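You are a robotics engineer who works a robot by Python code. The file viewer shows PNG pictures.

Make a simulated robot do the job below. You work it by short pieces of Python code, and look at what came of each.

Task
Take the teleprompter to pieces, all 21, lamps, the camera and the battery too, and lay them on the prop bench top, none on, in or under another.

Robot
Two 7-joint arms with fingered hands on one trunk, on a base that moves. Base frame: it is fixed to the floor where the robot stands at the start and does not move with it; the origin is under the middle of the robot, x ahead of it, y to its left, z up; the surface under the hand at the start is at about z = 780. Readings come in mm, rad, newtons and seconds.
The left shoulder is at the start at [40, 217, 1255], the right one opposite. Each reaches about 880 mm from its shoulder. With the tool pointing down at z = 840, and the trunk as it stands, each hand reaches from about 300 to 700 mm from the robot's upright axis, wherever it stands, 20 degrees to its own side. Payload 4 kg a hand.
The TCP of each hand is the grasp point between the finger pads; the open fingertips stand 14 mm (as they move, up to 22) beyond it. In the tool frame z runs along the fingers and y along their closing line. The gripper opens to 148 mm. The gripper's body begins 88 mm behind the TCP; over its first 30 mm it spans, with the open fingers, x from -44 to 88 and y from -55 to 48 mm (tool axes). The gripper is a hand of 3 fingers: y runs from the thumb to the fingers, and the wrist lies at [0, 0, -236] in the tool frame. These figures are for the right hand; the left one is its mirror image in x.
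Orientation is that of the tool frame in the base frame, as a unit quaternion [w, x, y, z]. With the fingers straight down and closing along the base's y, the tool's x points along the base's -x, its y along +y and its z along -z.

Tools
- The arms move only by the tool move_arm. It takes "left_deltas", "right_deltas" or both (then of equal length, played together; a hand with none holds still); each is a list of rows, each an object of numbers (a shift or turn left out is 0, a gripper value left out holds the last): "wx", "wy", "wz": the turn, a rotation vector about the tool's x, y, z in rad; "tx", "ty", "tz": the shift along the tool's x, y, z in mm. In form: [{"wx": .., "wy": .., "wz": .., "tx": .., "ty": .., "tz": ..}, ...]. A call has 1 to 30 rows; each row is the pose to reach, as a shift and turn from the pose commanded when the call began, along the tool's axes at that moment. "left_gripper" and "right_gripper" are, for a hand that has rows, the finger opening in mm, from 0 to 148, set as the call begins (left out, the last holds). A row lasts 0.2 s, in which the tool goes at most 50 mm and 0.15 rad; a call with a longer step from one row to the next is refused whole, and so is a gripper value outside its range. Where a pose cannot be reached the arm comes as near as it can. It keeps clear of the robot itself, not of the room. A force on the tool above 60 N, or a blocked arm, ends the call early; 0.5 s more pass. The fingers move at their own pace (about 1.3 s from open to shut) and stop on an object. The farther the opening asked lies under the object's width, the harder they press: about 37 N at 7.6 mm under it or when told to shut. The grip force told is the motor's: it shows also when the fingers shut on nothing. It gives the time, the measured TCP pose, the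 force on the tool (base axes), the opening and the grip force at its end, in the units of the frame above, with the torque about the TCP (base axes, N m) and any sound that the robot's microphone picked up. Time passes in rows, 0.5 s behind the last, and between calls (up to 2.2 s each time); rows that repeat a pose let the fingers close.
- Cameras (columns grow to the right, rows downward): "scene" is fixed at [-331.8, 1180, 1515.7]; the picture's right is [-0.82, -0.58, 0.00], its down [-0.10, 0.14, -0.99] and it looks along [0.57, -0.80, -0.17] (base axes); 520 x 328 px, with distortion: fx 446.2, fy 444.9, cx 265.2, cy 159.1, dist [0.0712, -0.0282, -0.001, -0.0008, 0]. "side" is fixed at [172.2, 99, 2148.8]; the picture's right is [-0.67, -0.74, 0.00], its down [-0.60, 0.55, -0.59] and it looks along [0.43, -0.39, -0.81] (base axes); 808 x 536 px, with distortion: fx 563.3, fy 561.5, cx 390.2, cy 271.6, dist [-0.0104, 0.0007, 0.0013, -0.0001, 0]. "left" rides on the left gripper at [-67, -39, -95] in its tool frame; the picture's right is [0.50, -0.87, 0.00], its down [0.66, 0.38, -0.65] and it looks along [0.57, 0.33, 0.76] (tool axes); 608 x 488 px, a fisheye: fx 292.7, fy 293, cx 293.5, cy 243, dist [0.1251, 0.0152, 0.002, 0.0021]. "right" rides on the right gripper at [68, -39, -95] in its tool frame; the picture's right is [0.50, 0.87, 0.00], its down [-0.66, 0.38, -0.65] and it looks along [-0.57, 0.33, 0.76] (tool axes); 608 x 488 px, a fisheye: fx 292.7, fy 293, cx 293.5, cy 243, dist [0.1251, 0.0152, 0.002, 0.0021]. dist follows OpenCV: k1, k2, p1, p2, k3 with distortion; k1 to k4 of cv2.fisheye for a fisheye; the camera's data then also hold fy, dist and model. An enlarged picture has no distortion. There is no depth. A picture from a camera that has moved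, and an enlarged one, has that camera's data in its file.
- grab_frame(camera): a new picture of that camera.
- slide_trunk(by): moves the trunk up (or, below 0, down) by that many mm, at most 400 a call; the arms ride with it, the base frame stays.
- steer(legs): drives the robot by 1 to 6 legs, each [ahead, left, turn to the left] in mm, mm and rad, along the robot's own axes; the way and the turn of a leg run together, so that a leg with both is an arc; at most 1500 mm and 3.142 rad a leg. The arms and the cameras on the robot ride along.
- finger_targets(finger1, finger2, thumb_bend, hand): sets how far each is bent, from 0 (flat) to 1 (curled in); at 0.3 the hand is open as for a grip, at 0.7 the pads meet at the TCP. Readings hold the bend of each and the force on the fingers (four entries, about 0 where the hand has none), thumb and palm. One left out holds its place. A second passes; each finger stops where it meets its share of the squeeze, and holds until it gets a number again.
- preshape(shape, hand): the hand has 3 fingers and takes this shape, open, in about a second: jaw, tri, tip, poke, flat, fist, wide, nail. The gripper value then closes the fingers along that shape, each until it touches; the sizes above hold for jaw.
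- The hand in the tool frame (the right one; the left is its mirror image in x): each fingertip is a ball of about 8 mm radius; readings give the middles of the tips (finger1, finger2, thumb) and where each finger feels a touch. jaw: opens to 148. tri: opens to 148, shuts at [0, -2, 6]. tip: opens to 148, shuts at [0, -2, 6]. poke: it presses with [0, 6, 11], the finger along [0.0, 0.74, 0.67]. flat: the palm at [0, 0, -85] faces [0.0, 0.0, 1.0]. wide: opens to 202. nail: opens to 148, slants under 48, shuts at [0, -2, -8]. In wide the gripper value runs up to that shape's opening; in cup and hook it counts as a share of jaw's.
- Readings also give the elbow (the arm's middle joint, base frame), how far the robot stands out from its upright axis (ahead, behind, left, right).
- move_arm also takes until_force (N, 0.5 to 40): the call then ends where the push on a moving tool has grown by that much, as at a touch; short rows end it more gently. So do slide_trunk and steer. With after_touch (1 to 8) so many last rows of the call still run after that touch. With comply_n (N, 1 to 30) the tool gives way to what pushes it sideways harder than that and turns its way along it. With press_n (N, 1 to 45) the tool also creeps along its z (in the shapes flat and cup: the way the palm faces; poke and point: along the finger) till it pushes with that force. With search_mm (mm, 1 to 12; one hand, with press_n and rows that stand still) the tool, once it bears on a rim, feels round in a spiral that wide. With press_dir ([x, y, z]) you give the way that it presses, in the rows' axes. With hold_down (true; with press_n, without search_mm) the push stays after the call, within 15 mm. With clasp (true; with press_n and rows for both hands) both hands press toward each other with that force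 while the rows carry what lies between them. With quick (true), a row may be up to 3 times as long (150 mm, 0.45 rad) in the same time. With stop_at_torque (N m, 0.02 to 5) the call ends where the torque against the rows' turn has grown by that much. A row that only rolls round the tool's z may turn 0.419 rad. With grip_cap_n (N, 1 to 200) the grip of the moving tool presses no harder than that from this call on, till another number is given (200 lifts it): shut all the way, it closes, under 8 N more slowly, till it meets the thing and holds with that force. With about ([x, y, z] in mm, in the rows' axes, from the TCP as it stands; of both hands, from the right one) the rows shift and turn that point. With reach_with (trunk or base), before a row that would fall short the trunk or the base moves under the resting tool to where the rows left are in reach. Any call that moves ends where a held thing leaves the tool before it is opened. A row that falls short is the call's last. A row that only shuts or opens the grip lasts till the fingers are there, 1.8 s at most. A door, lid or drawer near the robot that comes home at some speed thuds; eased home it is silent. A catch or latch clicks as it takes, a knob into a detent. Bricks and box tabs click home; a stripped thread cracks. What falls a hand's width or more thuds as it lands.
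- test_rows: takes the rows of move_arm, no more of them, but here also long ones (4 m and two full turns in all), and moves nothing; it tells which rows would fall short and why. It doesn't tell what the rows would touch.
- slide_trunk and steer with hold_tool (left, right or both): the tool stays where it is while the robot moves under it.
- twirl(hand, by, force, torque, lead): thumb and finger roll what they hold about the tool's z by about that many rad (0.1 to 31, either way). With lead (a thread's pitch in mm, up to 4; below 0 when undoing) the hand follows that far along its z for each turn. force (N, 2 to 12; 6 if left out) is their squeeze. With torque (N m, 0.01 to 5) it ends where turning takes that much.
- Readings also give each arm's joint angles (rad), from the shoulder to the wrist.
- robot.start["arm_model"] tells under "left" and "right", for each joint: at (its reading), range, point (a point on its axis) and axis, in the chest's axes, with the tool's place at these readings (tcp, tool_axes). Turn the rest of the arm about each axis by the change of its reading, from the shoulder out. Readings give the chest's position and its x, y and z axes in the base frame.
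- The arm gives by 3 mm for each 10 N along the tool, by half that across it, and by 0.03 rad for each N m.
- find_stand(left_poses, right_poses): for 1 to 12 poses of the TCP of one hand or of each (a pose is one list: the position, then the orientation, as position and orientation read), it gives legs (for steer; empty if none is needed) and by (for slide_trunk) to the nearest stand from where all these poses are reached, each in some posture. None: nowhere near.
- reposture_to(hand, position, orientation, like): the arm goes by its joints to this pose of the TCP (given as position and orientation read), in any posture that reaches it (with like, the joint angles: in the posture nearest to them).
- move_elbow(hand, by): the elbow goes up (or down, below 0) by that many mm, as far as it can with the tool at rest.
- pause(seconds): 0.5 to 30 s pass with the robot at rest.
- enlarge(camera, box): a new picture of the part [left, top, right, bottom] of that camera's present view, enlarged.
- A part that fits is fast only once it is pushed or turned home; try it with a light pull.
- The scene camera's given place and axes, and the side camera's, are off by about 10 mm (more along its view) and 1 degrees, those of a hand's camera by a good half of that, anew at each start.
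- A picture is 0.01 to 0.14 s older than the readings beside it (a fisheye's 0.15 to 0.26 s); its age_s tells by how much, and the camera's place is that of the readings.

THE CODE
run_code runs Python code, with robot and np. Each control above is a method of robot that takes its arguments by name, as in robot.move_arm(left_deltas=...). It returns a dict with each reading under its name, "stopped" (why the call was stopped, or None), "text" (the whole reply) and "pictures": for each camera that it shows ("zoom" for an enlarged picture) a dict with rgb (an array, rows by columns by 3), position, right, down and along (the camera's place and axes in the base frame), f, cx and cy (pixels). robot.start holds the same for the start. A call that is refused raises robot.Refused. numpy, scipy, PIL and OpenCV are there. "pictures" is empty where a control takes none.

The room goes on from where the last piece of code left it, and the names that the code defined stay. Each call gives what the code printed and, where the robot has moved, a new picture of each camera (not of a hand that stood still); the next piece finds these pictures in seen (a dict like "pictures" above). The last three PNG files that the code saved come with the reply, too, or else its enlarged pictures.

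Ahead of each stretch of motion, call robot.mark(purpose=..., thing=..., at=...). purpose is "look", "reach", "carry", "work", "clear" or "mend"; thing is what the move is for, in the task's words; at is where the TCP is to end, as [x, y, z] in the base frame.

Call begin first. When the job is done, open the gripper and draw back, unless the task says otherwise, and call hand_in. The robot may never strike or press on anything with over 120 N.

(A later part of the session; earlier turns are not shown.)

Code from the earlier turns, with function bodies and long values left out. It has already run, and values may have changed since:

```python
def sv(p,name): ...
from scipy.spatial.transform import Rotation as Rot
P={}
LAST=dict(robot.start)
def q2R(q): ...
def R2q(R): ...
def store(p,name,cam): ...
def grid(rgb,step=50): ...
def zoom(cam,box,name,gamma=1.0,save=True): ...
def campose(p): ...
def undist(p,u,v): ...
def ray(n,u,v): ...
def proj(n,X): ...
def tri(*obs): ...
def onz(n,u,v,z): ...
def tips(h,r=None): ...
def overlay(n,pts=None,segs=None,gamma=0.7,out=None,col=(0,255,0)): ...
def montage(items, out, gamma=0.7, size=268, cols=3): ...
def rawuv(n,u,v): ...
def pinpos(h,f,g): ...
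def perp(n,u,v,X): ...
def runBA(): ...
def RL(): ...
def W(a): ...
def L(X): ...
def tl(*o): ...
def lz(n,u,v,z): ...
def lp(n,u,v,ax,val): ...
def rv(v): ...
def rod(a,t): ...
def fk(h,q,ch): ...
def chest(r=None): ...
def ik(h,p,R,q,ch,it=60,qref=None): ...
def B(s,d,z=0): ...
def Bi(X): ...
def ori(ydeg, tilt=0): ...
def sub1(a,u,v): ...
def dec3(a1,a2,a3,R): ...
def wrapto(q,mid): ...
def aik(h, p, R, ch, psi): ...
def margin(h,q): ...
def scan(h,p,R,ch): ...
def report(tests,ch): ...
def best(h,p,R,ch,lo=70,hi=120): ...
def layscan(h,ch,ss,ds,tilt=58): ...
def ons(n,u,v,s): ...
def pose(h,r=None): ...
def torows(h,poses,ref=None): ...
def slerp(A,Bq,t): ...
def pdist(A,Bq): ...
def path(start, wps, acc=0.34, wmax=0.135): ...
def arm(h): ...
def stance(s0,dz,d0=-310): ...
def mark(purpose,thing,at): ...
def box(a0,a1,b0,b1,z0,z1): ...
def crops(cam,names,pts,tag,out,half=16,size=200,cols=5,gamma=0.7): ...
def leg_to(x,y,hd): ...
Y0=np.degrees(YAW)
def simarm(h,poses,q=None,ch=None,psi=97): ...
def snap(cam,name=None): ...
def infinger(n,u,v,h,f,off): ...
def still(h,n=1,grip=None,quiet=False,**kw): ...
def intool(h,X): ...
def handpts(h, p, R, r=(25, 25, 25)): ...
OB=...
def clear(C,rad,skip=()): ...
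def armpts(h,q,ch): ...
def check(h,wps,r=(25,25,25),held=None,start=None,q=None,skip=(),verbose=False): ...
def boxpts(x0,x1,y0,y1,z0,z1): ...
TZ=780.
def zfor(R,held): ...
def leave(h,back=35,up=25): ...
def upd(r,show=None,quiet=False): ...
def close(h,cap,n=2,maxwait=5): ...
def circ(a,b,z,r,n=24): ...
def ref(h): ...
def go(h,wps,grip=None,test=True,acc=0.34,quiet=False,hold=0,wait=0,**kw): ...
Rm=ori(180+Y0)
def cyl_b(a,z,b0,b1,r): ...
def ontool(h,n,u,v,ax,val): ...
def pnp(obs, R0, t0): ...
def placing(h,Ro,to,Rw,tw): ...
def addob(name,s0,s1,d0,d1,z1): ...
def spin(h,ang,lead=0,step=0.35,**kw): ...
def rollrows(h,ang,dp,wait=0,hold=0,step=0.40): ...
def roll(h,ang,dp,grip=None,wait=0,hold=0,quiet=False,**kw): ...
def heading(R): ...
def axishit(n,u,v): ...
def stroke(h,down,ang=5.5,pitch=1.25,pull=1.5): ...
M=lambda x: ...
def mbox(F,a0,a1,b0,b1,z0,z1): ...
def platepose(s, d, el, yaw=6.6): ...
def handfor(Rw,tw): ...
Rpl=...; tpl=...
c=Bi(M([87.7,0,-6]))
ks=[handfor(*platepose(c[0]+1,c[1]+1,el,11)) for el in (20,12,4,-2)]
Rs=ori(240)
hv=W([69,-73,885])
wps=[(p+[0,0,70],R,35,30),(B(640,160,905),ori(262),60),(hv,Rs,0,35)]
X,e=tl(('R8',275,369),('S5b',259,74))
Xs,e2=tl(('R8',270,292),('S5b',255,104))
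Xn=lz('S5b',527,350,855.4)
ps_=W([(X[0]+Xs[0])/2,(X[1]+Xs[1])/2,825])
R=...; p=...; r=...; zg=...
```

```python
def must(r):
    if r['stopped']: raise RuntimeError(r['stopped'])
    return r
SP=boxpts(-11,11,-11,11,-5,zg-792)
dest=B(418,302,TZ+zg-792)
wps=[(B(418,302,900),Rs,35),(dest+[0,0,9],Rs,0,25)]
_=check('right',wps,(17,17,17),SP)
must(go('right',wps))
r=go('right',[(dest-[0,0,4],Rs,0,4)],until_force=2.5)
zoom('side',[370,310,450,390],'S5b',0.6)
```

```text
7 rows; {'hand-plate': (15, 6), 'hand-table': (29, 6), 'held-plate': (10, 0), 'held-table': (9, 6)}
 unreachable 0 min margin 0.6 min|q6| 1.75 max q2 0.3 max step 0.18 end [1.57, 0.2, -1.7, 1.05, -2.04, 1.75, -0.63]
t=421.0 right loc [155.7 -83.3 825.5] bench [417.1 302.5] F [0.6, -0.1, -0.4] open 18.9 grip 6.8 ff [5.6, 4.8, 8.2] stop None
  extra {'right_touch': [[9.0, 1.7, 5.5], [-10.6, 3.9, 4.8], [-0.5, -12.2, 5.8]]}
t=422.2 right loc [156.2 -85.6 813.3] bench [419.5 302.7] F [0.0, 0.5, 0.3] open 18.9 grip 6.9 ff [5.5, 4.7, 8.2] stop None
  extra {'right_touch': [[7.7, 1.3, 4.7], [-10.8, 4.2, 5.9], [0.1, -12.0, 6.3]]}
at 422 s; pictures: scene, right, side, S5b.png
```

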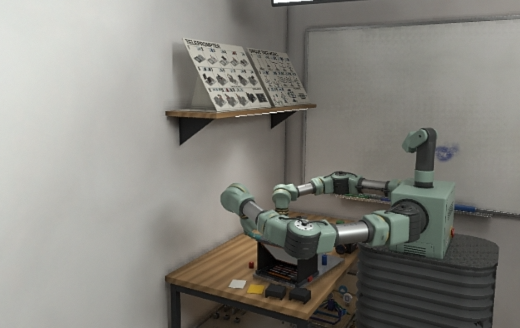

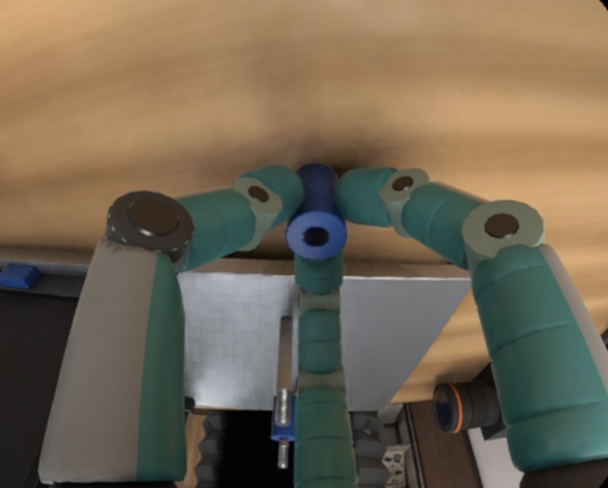

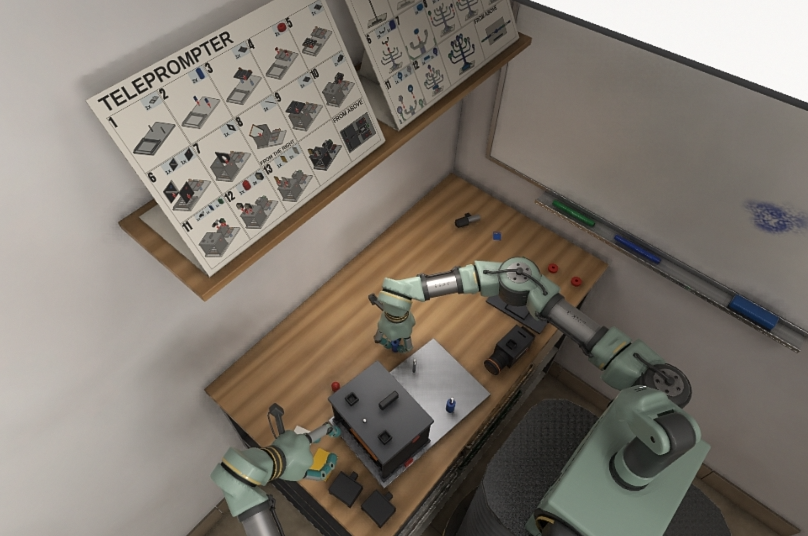

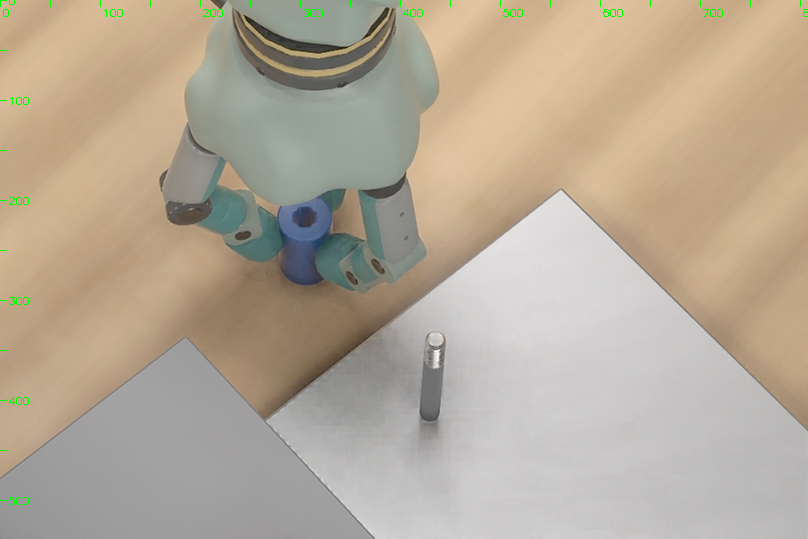

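```python
p,R=ref('right')
r=go('right',[(p-[0,0,5],Rs,0,3)],until_force=2)
p,R=ref('right'); zrel=pose('right')[0][2]; mark('clear','far spacer',p+[0,0,70])
addob('sp1',407,431,291,314,820)
ps_=W([Xn[0]+0.3,Xn[1]-0.5,825]); mark('reach','near spacer',ps_)
wps=[(p+[0,0,85],R,30,30),(ps_+[0,0,72],Rs,25),(ps_+[0,0,50],Rs,0,25)]
_=check('right',wps,(26,26,26))
must(go('right',wps,grip=36,wait=2))
zoom('right',[230,80,410,260],'R8',0.6,save=False)
overlay('R8',pts=W([[Xn[0]+.3,Xn[1]-.5,855]]),segs=circ(Xn[0]+.3,Xn[1]-.5,831,11),gamma=0.6)
```

```text
t=423.2 right loc [156.6 -84.  811.4] bench [417.9 303.3] F [0.1, -0.4, 0.6] open 18.9 grip 8.7 ff [6.3, 5.5, 9.5] stop stopped in row 2 (right hand): the force on the tool changed by as much as was asked; the commanded pose now l
  extra {'right_touch': [[7.8, 2.8, 5.5], [-11.7, 4.2, 5.1], [-0.5, -11.2, 6.0]]}
10 rows; {'hand-base': (23, 0), 'hand-plate': (8, 9), 'hand-sp1': (-2, 0), 'hand-table': (26, 0)}
 unreachable 0 min margin 0.49 min|q6| 1.74 max q2 0.35 max step 0.23 end [1.7, 0.34, -1.66, 2.03, -2.04, 1.78, 0.2]
t=426.9 right loc [-67.  -71.9 876.2] bench [373.5  83.8] F [0.4, 0.1, -1.2] open 36.3 grip 0.1 ff [0.1, 0.1, 0.1] stop None
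at 427 s; pictures: scene, right, side, R8.png
```

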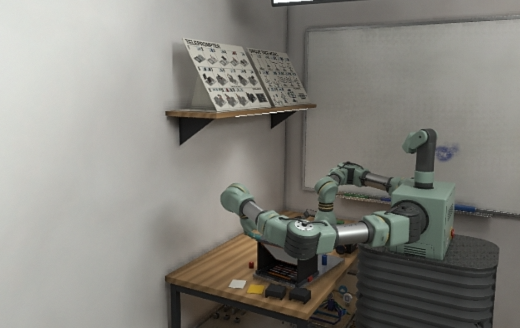

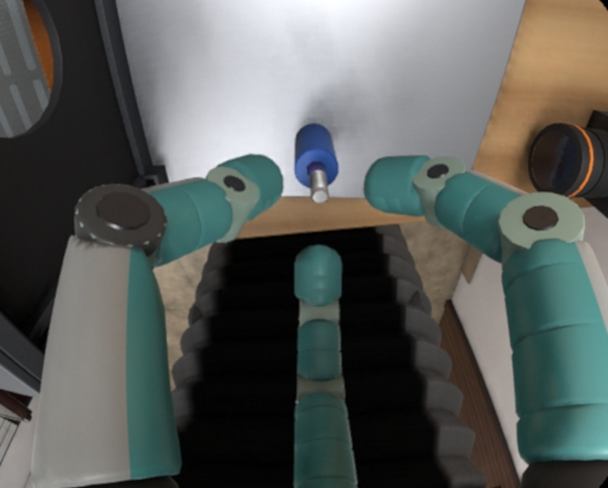

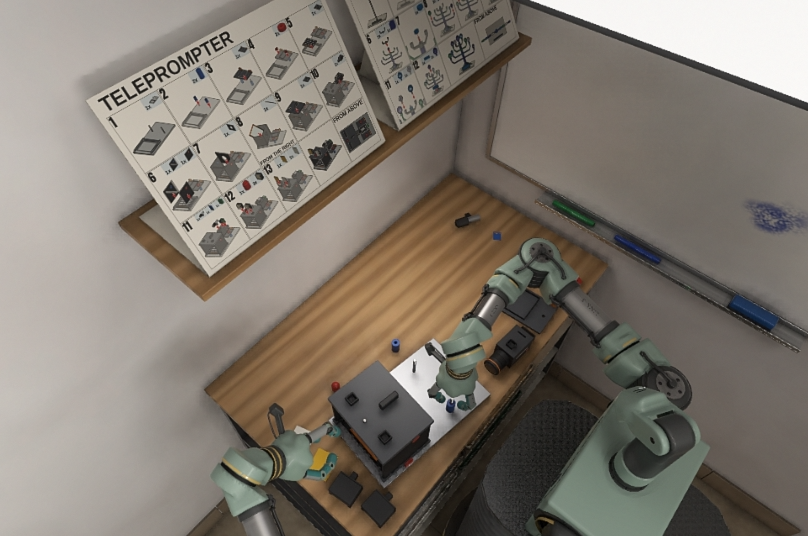

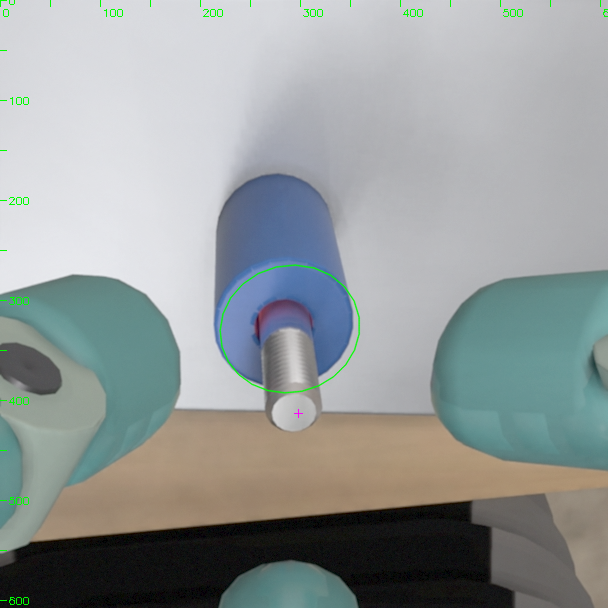

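```python
ps_=W([Xn[0]+0.5,Xn[1]+0.2,825])
must(go('right',[(ps_,Rs,0,20)],until_force=3))
r=close('right',10)
dest=B(480,290,812.5); mark('carry','near spacer',dest)
p,R=ref('right')
must(go('right',[(p+[0,0,74],R,0,20)],until_force=8))
wps=[(B(480,285,902),Rs,45),(dest+[0,0,8],Rs,0,25)]
_=check('right',wps,(17,17,17),SP)
must(go('right',wps))
r=go('right',[(dest-[0,0,6],Rs,0,4)],until_force=2.2)
zoom('side',[370,300,460,390],'S5b',0.6)
```

```text
t=429.5 right loc [-66.6 -72.  825.1] bench [373.7  84.2] F [-0.5, 0.1, -0.1] open 36.3 grip 0.0 ff [0.0, 0.0, 0.0] stop None
t=430.8 right loc [-66.7 -71.8 825.3] bench [373.4  84.1] F [-0.35, -0.06, 0.1] open 16.6 grip 7.0 ff [4.9, 6.0, 6.3] stop None
  extra {'right_touch': [[10.5, 5.1, 5.8], [-9.2, 5.4, 6.6], [-0.2, -9.7, 6.5]]}
t=431.3 right loc [-66.7 -71.7 825.3] bench [373.3  84.1] F [-0.25, 0.73, 0.14] open 16.1 grip 7.0 ff [5.4, 6.3, 6.9] stop None
  extra {'right_touch': [[10.3, 4.2, 5.9], [-10.0, 6.0, 5.8], [0.0, -9.3, 6.2]]}
t=431.8 right loc [-66.6 -71.7 825.3] bench [373.4  84.2] F [-0.34, 0.88, 0.21] open 16.1 grip 7.2 ff [5.4, 6.3, 7.0] stop None
  extra {'right_touch': [[9.7, 4.7, 6.4], [-10.1, 5.9, 7.1], [0.1, -10.5, 5.8]]}
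  tips [[14.1, 7.7, 6.0], [-14.9, 8.9, 5.3], [0.2, -14.5, 6.5]]
t=435.3 right loc [-66.9 -73.2 899.2] bench [374.8  83.7] F [-0.9, -0.1, -0.2] open 16.7 grip 7.2 ff [5.4, 6.0, 7.1] stop None
  extra {'right_touch': [[10.0, 4.0, 5.1], [-8.9, 6.7, 6.0], [0.7, -10.2, 6.2]]}
10 rows; {'hand-base': (27, 9), 'hand-plate': (28, 0), 'hand-sp1': (14, 9), 'hand-table': (26, 9), 'held-base': (30, 8), 'held-plate': (8, 0), 'held-table': (5, 9)}
 unreachable 0 min margin 0.52 min|q6| 1.74 max q2 0.42 max step 0.18 end [1.58, 0.37, -1.71, 1.21, -2.05, 1.74, -0.63]
t=437.8 right loc [ 154.1 -146.8  822.2] bench [479.7 291.7] F [0.9, 0.1, -0.4] open 17.5 grip 7.2 ff [6.1, 5.9, 7.5] stop None
  extra {'right_touch': [[10.5, 3.4, 4.5], [-9.0, 5.2, 6.1], [0.9, -9.3, 5.9]]}
t=439.4 right loc [ 153.1 -148.4  811. ] bench [481.1 290.4] F [0.2, 0.7, 1.1] open 16.9 grip 8.3 ff [7.1, 7.3, 8.9] stop stopped in row 4 (right hand): the force on the tool changed by as much as was asked; the commanded pose now l
  extra {'right_touch': [[10.2, 3.6, 5.1], [-8.9, 4.9, 6.4], [0.3, -9.7, 5.9]]}
at 439 s; pictures: scene, right, side, S5b.png
```

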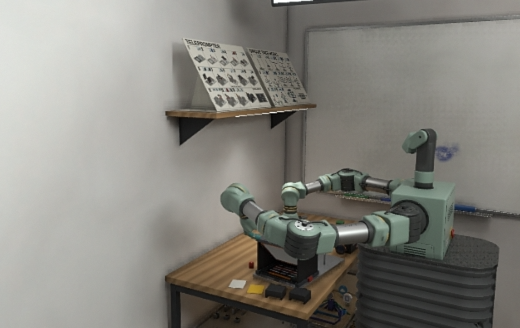

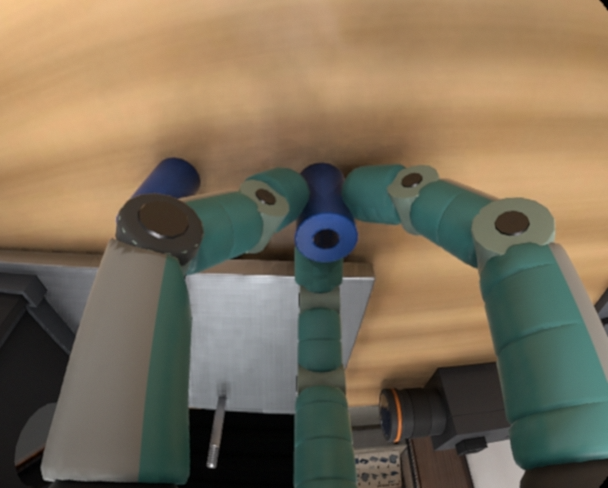

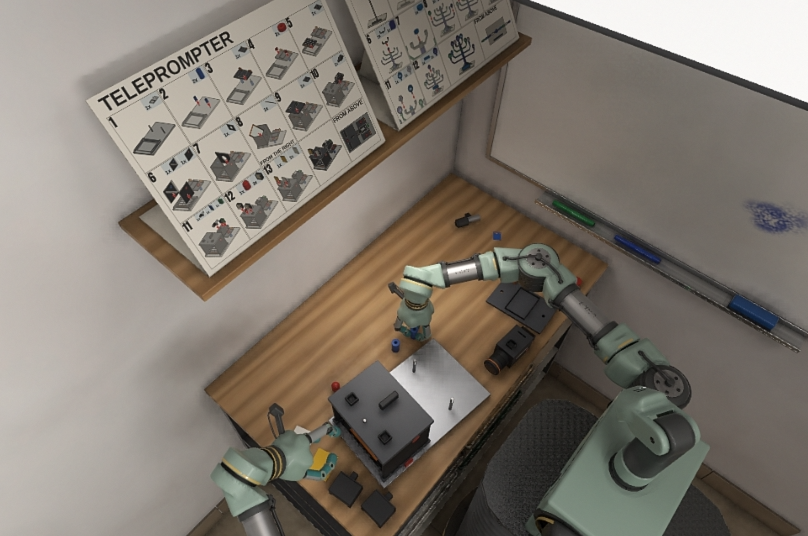

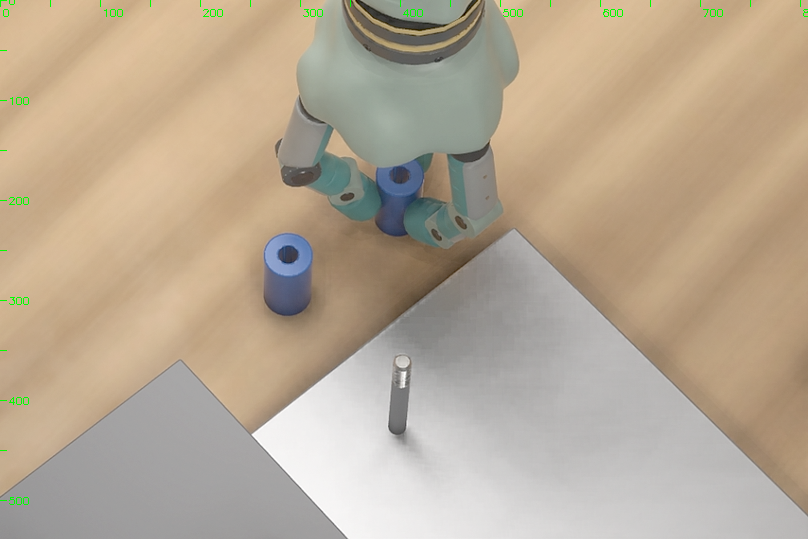

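```python
p,R=ref('right'); mark('clear','near spacer',p+[0,0,70])
addob('sp2',469,493,278,302,820)
pr=W([-1.5,78,951.5]); hv=pr+[0,0,38]; mark('reach','roof',pr)
wps=[(p+[0,0,130],R,60,35),(hv+[0,-70,20],ori(190),40),(hv,Rm,0,25)]
_=check('right',wps,(28,28,28))
must(go('right',wps,grip=42,wait=2)); arm('right')
zoom('right',[170,60,470,360],'R8',0.6,save=False)
overlay('R8',segs=box(-6,7,47,97,936.4,956),gamma=0.6)
```

```text
15 rows; {'hand-base': (19, 0), 'hand-handle': (19, 14), 'hand-sock': (30, 14), 'hand-sp1': (9, 0), 'hand-sp2': (1, 0), 'hand-table': (24, 0)}
 unreachable 0 min margin 0.3 min|q6| 1.74 max q2 0.38 max step 0.21 end [1.84, -0.1, -1.52, 1.22, -2.02, 2.07, 0.79]
t=444.1 right loc [ -2.7  79.  987.9] bench [233.5 169.4] F [-0.5, -0.2, -0.1] open 40.7 grip 0.1 ff [0.1, 0.0, 0.0] stop None
right q [1.871, -0.099, -1.555, 1.237, -1.965, 2.03, 0.819] elbow [ 498.    76.3 1197.8] tips [[25.0, 15.2, 6.0], [-25.2, 14.4, 6.6], [-0.5, -28.9, 6.2]] chest z 1086.7
at 444 s; pictures: scene, right, side, R8.png
```

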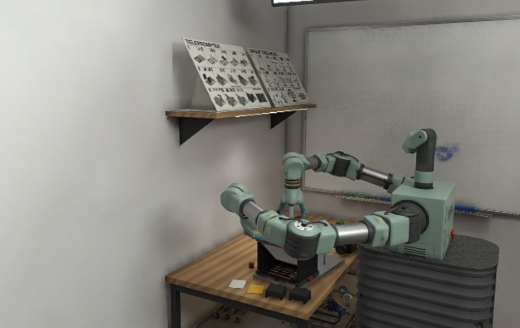

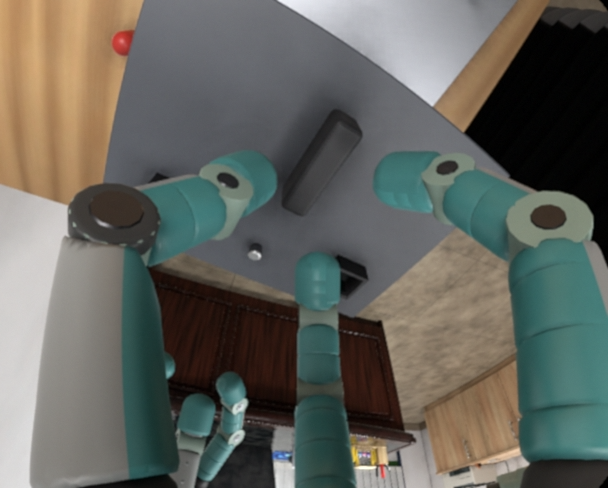

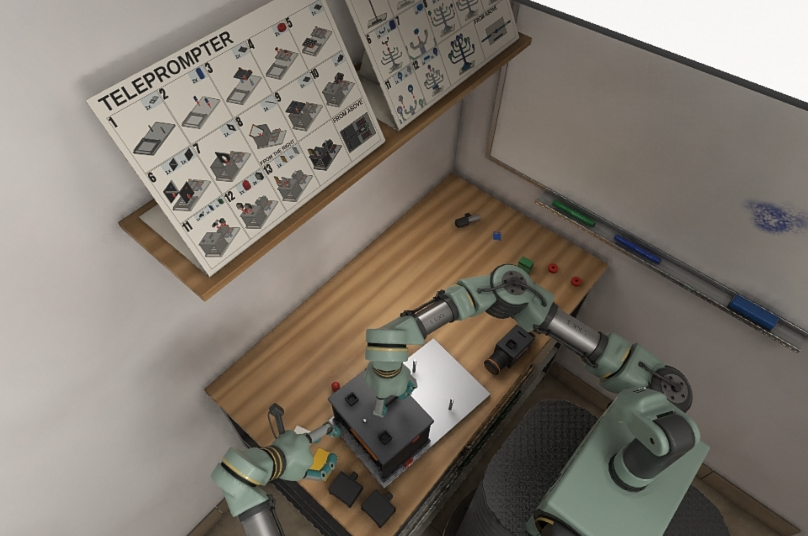

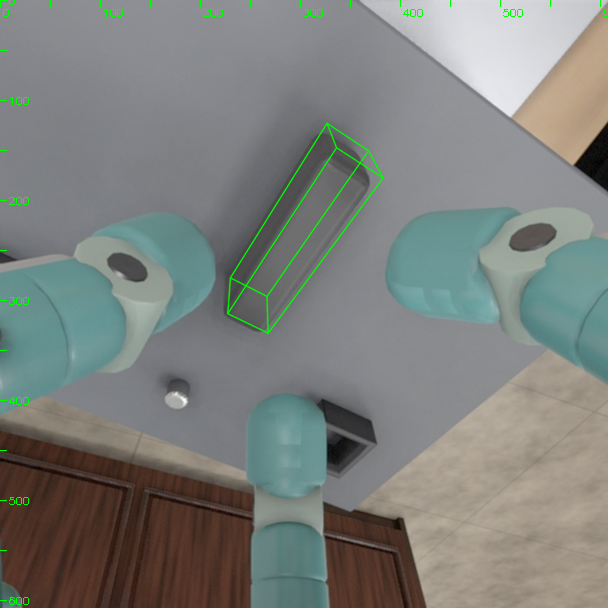

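```python
pr=W([-0.5,79.5,951.5])
r=go('right',[(pr+[0,0,9],Rm,3,12),(pr,Rm,0,5)],until_force=3)
def close(h,cap,maxwait=6):
    r=still(h,1,0,grip_cap_n=cap)
    for i in range(maxwait):
        if LAST[h+'_finger forces'][4]>0.55*cap and LAST[h+'_gripper_force']>0.6*cap: break
        r=upd(robot.pause(seconds=0.5),show=h)
    print('  tips',LAST[h+'_fingertips']); return r
r=close('right',20)
mark('carry','roof',B(625,234,810))
p,R=ref('right')
r=go('right',[(p+[0,0,32],R,0,10)],until_force=16); print(LAST['right_fingertips'],LAST['right_torque'])
zoom('right',[170,60,470,360],'R8',0.6)
zoom('left',[130,0,450,320],'L2',0.6)
```

```text
t=446.4 right loc [ -0.3  80.7 955.7] bench [232.2 172. ] F [0.3, 0.3, 1.1] open 41.2 grip 0.0 ff [0.7, 0.1, 0.3] stop stopped in row 5 (right hand): the force on the tool changed by as much as was asked; the commanded pose now l
  extra {'right_touch': [[24.9, 12.9, 15.8], None, [-2.1, -31.2, 15.1]]}
t=447.3 right loc [ -2.4  81.  954.5] bench [231.6 169.9] F [-0.76, -0.54, 1.85] open 21.5 grip 0.1 ff [2.4, 0.8, 0.5] stop None
  extra {'right_touch': [[19.7, 10.0, 13.2], [-17.0, 5.5, 6.1], [-0.2, -8.9, 6.0]]}
t=447.8 right loc [ -0.8  81.  954.6] bench [231.8 171.5] F [-0.92, -0.23, 0.65] open 19.5 grip 20.3 ff [9.2, 9.4, 18.0] stop None
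  extra {'right_touch': [[7.8, 5.1, 2.4], [-6.3, 5.0, 1.7], [1.0, -9.7, 6.6]]}
  tips [[9.0, 10.6, 2.2], [-7.9, 10.5, 2.6], [-0.8, -13.8, 5.3]]
t=449.6 right loc [ -1.   79.2 986.4] bench [233.6 171.1] F [0.1, -0.4, -1.5] open 17.6 grip 20.0 ff [11.6, 11.4, 19.1] stop None
  extra {'right_touch': [[5.0, 5.7, 4.6], [-5.1, 4.8, 4.3], [0.1, -10.0, 5.1]], 'heard': 'pop'}
[[5.8, 8.4, 2.2], [-7.2, 9.2, 2.1], [-0.6, -15.7, 5.8]] [-0.03, 0.02, 0.02]
at 450 s; pictures: scene, right, side, R8.png, L2.png
```

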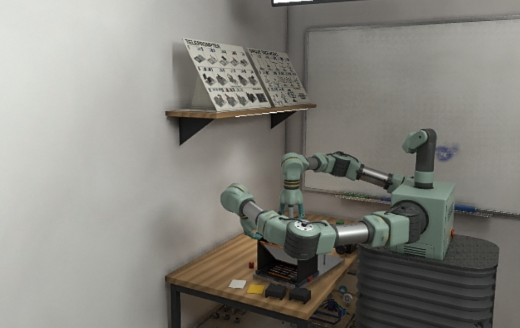

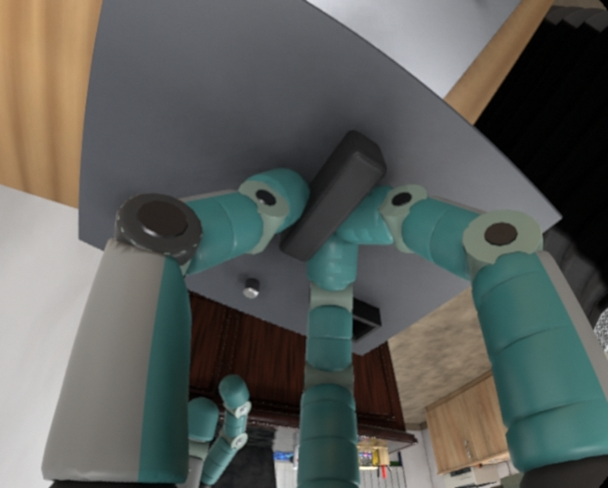

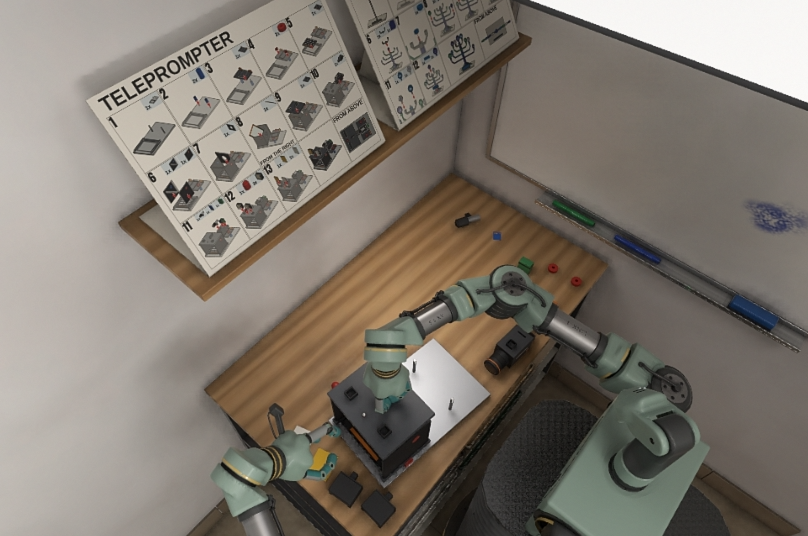

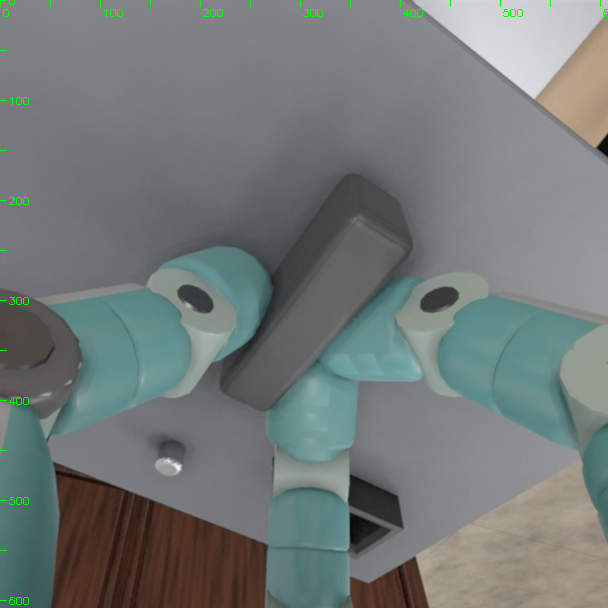

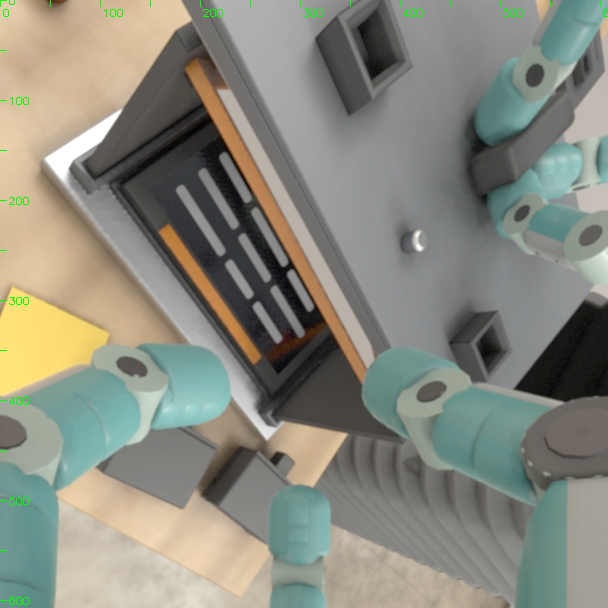

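```python
zoom('side',[320,345,445,470],'S9',0.6); snap('right','r5')
```

```text
at 450 s; pictures: S9.png
```

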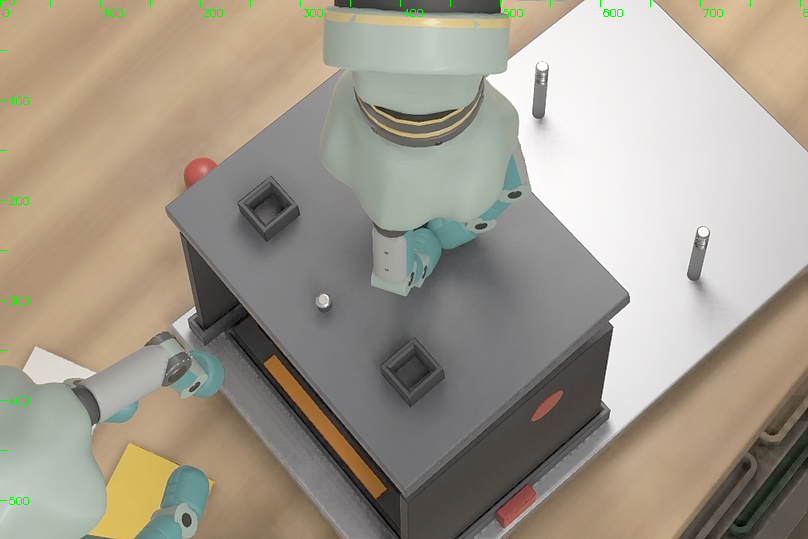

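```python
Ro,to,e=pnp([('S9',165,208,[98.3,74.6,0]),('S9',404,491,[-98.3,74.6,0]),('S9',629,295,[-98.3,-74.6,0]),('r5',562,219,[-98.3,-74.6,0]),('r5',79,237,[98.3,74.6,0]),('R8',368,582,[-98.3,74.6,0])],RL(),W([0,98,968]))
print(L(to),np.degrees(Rot.from_matrix(RL().T@Ro).as_rotvec()),e)
dest,Rl=placing('right',Ro,to,rv([0,0,np.radians(5.5)]),B(605,232,TZ+13)); print(Bi(dest))
p,R=pose('right'); ROOF=((boxpts(-98.3,98.3,-74.6,74.6,-13,0)@Ro.T+to)-p)@R
OB['hood']=(-95,95,26,171,792,931); OB.pop('handle'); OB.pop('sock')
wps=[(B(440,185,988),slerp((p,R),(p,Rl),.7)[1],60),(dest+[0,0,110],Rl,55),(dest+[0,0,12],Rl,0,25)]
_=check('right',wps,(14,14,16),ROOF)
```

```text
[  2.3  96.5 968.2] [-3.   3.  -0.4] 1.2502920976091783
[623.2 227.5 810.1]
15 rows; {'hand-table': (26, 14), 'held-hood': (17, 0), 'held-base': (30, 14), 'held-camera': (19, 11), 'held-camplate': (7, 14), 'held-table': (12, 14)}
 unreachable 0 min margin 0.33 min|q6| 1.62 max q2 0.83 max step 0.12 end [1.61, 0.83, -1.73, 1.63, -2.04, 1.62, 0.32]
at 450 s; pictures: none, as the robot has not moved
```

```python
mark('carry','roof',dest)
must(go('right',wps,acc=0.25)); arm('right')
r=go('right',[(dest-[0,0,6],Rl,0,4)],until_force=4)
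zoom('side',[420,260,560,390],'S9',0.7)
zoom('left',[130,0,450,320],'L8',0.6)
zoom('side',[320,345,445,480],'S10',0.5)
```

```text
t=453.7 right loc [ 111.2 -299.5  820.9] bench [624.5 227. ] F [-1.2, 0.4, -0.6] open 17.5 grip 20.1 ff [0.0, 0.1, 19.2] stop None
  extra {'right_touch': [None, None, [-0.3, -10.4, 4.8]]}
right q [1.599, 0.838, -1.716, 1.649, -2.053, 1.632, 0.337] elbow [ 819.1   -3.  1093.4] tips [[5.8, 8.9, 2.2], [-6.0, 8.8, 1.3], [-0.6, -15.7, 5.8]] chest z 1088.2
t=455.1 right loc [ 112.5 -297.6  812.6] bench [622.8 228.6] F [0.4, -1.0, 0.8] open 17.6 grip 20.1 ff [0.1, 0.0, 20.4] stop stopped in row 5 (right hand): the force on the tool changed by as much as was asked; the commanded pose now l
  extra {'right_touch': [None, None, [-0.3, -9.2, 5.7]]}
at 455 s; pictures: scene, right, side, S9.png, L8.png, S10.png
```

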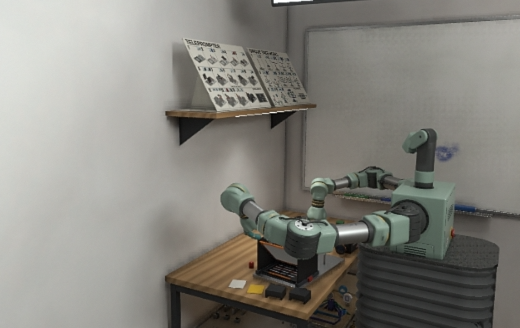

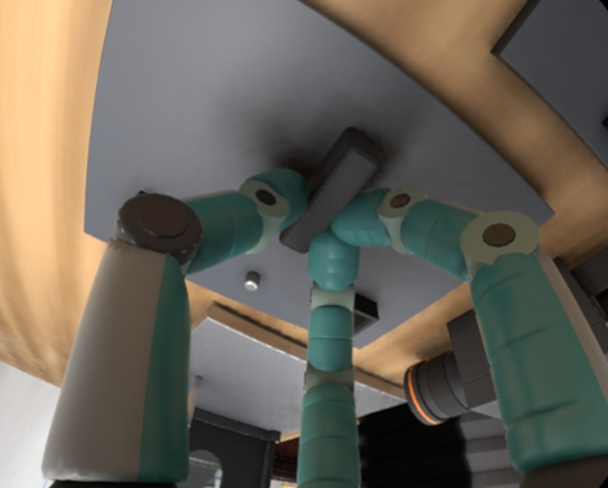

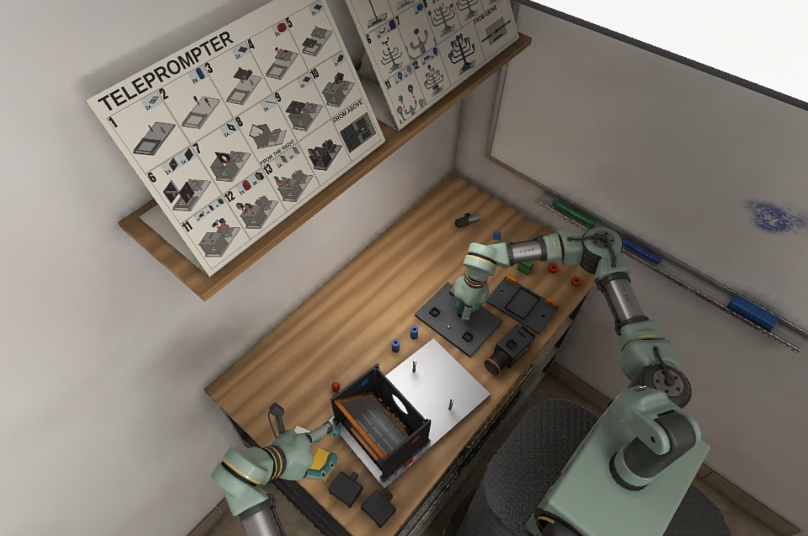

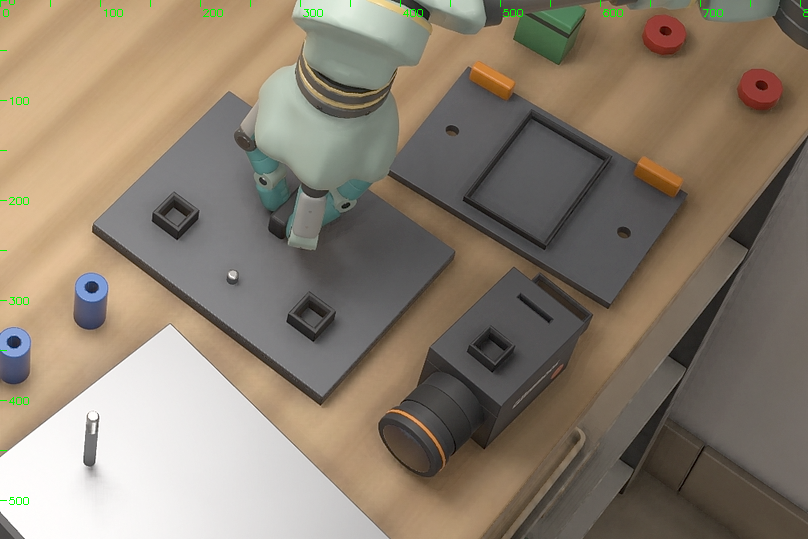

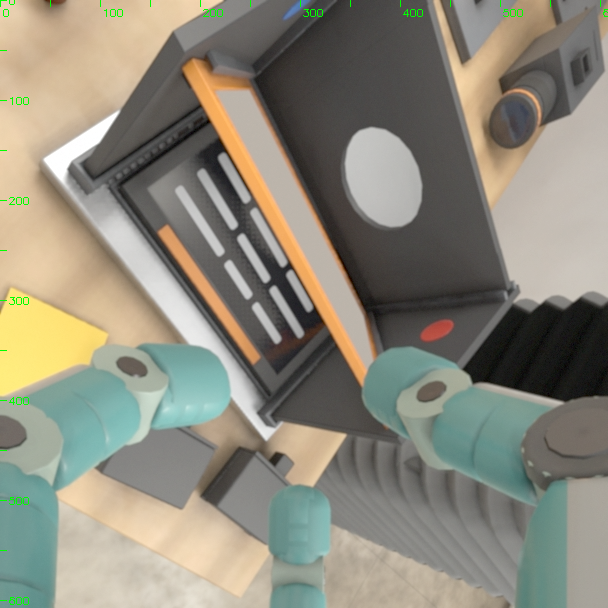

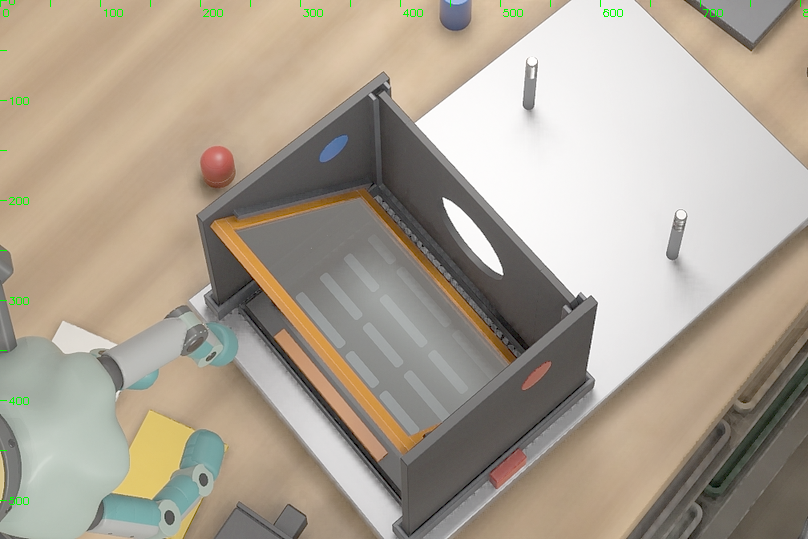

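```python
p,R=ref('right'); mark('clear','roof',p+[0,0,60])
addob('roof',528,682,132,332,796); addob('roofhandle',605,660,222,240,816); addob('roofsock',550,580,160,305,808)
Rbw=ori(270+Y0); hv=W([0,15,985]); mark('reach','back wall',hv)
wps=[(p+[0,0,90],R,45,30),(B(450,190,985),ori(235),60),(hv,Rbw,0,30)]
_=check('right',wps,(28,28,28))
must(go('right',wps,grip=42,wait=2)); arm('right')
zoom('right',[20,0,420,400],'R10',0.5)
zoom('left',[200,20,330,150],'L9',0.6)
zoom('side',[325,385,405,475],'S11',0.5)
```

```text
17 rows; {'hand-roof': (9, 0), 'hand-roofhandle': (-8, 0), 'hand-roofsock': (4, 0), 'hand-table': (25, 0)}
 unreachable 0 min margin 0.49 min|q6| 1.62 max q2 0.83 max step 0.09 end [1.85, 0.08, -1.54, 1.46, -1.98, 2.03, -0.71]
t=460.2 right loc [ -2.6  16.8 984.1] bench [295.1 160.4] F [-0.4, 0.6, 0.2] open 42.4 grip 0.2 ff [0.0, 0.0, 0.0] stop None
right q [1.941, 0.082, -1.669, 1.478, -1.794, 1.871, -0.646] elbow [ 566.3   74.8 1220.6] tips [[25.1, 14.6, 6.0], [-24.9, 15.3, 5.7], [0.3, -28.8, 5.8]] chest z 1087.8
at 460 s; pictures: scene, right, side, R10.png, L9.png, S11.png
```

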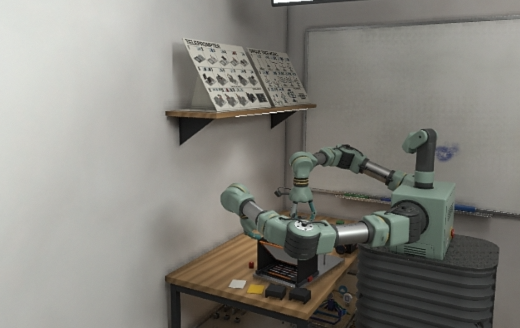

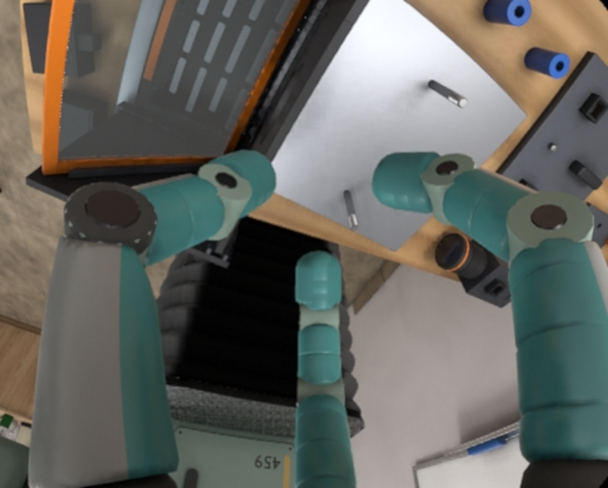

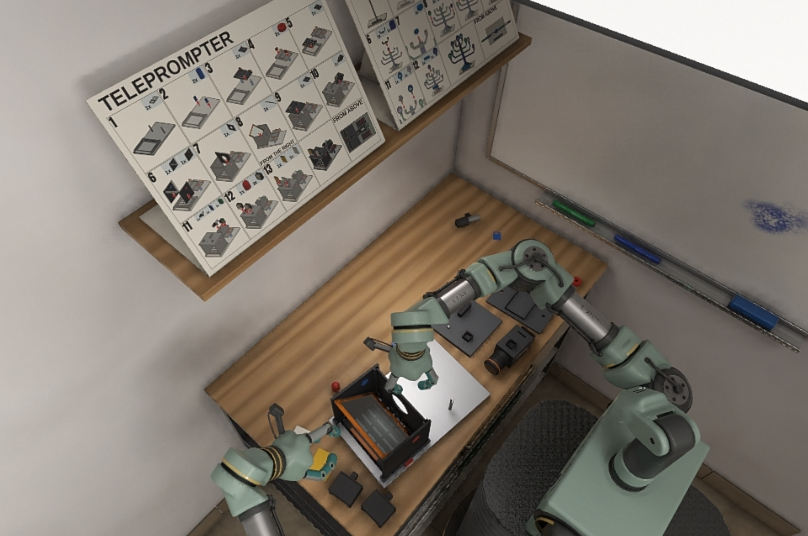

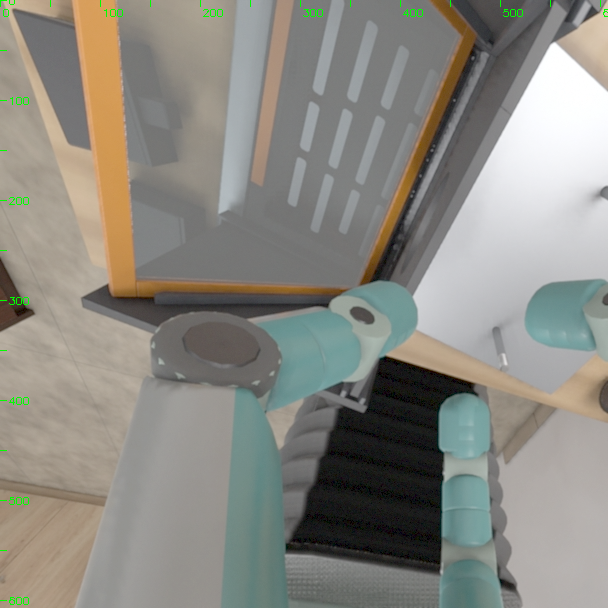

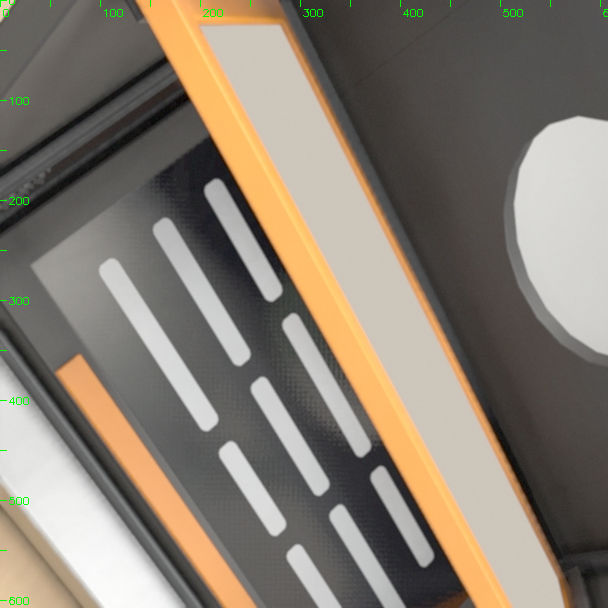

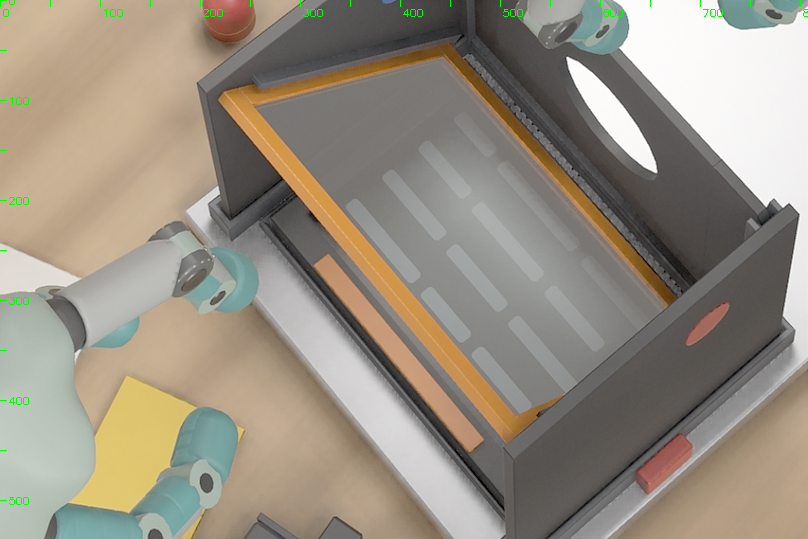

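```python
print(OB)
print(pose('left'),pose('right'))
```

```text
{'hood': (-95, 95, 26, 171, 792, 931), 'base': (-107.6, 107.6, -180, 180, 780, 792), 'plate': (-78, 78, -83, -62, 792, 856), 'tally': (np.float64(154.90882104476103), np.float64(176.90882104476103), np.float64(101.3449989159777), np.float64(123.3449989159777), np.float64(779.9999999999999), np.float64(807.9999999999999)), 'battery': (np.float64(85.63813070722613), np.float64(131.98465766817748), np.float64(-564.7908163867089), np.float64(-526.0420990691322), 780, 825), 'camera': (np.float64(-101.75692958672036), np.float64(-12.234809735984124), np.float64(-391.48654736529096), np.float64(-223.45372786634908), 780, 853), 'knob1': (np.float64(-39.91809588063648), np.float64(-2.3309873053036165), np.float64(-646.8705013536473), np.float64(-608.4391917068285), 780, 793), 'knob2': (np.float64(31.02845776099506), np.float64(69.6049685005943), np.float64(-634.4372183449196), np.float64(-595.8607076053204), 780, 793), 'camplate': (np.float64(-71.28153192122), np.float64(127.52060294397597), np.float64(-527.1528394773934), np.float64(-373.09336140095985), 780, 802), 'sp1': (np.float64(142.8653117174802), np.float64(169.10638772234256), np.float64(-98.73190156195778), np.float64(-71.64662448560937), 780, 820), 'sp2': (np.float64(139.00555133440466), np.float64(166.2360295035337), np.float64(-161.9624499526308), np.float64(-134.73197178350188), 780, 820), 'roof': (np.float64(3.1196998255351223), np.float64(223.36110096704107), np.float64(-370.15881854496075), np.float64(-188.75066669181453), 780, 796), 'roofhandle': (np.float64(103.34637875362243), np.float64(129.14167781334694), np.float64(-335.32387258085333), np.float64(-278.2931338761438), 780, 816), 'roofsock': (np.float64(34.017384466169354), np.float64(181.83673106823503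), np.float64(-265.1741671919182), np.float64(-214.4379438107519), 780, 808)}
(array([543.1, -63.5, 996.4]), array([[-1. ,  0. , -0. ],
       [ 0. ,  0.7, -0.7],
       [-0. , -0.7, -0.7]])) (array([ 536.3, -292.7,  984.1]), array([[ 1., -0., -0.],
       [-0., -1., -0.],
       [-0.,  0., -1.]]))
at 460 s; pictures: none, as the robot has not moved
```

```python
print(list(P.keys()))
snap('left','Lg'); snap('right','Rg_'); snap('side','Sg')
for n in ['Lg','Rg_','Sg']:
    overlay(n,gamma=0.7,out='v_'+n)
```

```text
['scene0', 'right0', 'left0', 'side0', 'S1', 'R1', 'C1', 'S2', 'S3', 'C2', 'S3b', 'rt_th', 'rt_f2', 'rt_f1', 'lt_f1', 'lt_f2', 'lt_th', 'sr_f2', 'sr_f1', 'sl_th', 'sl_f2', 'cl_f1', 'cl_f2', 'si_base_nr', 'si_base_fr', 'si_base_nl', 'si_roof_nr', 'si_roof_fr', 'si_roof_nl', 'si_stud_n', 'si_stud_f', 'si_white_n', 'ri_base_nr', 'ri_base_fr', 'ri_base_nl', 'ri_roof_nr', 'ri_roof_fr', 'ri_roof_nl', 'ri_stud_n', 'ri_stud_f', 'ri_white_n', 'sc_base_nl', 'sc_roof_nr', 'sc_roof_nl', 'sc_stud_n', 'sc_white_n', 'le_base_nl', 'le_roof_nl', 'le_white_n', 'le_bench', 'ri_bench', 'C3', 'S4', 'R2', 'S5', 'R3', 'C4', 'S6', 'C5', 'R4', 'S7', 'L1', 'R5', 'raw_right', 'r2_roof_nr', 'r2_roof_fr', 'r2_roof_nl', 'r2_stud_n', 'r2_white_n', 'r2_bench_nl', 'r3_base_nr', 'r3_base_fr', 'r3_roof_nr', 'r3_roof_fr', 'r3_stud_n', 'r3_stud_f', 'r3_white_n', 'r3_bench_nl', 'raw_left', 'l3_base_nl', 'l3_roof_nl', 'l3_white_n', 'l3_bench_nl', 'R6', 'L2', 'C6', 'l4', 'L5', 'S8', 'L6', 'L7', 'R7', 'R8', 'S5b', 'S9', 'R8b', 'sh4', 'sh1', 'R8c', 'S1b', 'K0', 'K1', 'K2', 'R9', 'S9b', 'r5', 'L8', 'S10', 'R10', 'L9', 'S11']
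at 460 s; pictures: v_Lg.png, v_Rg_.png, v_Sg.png
```

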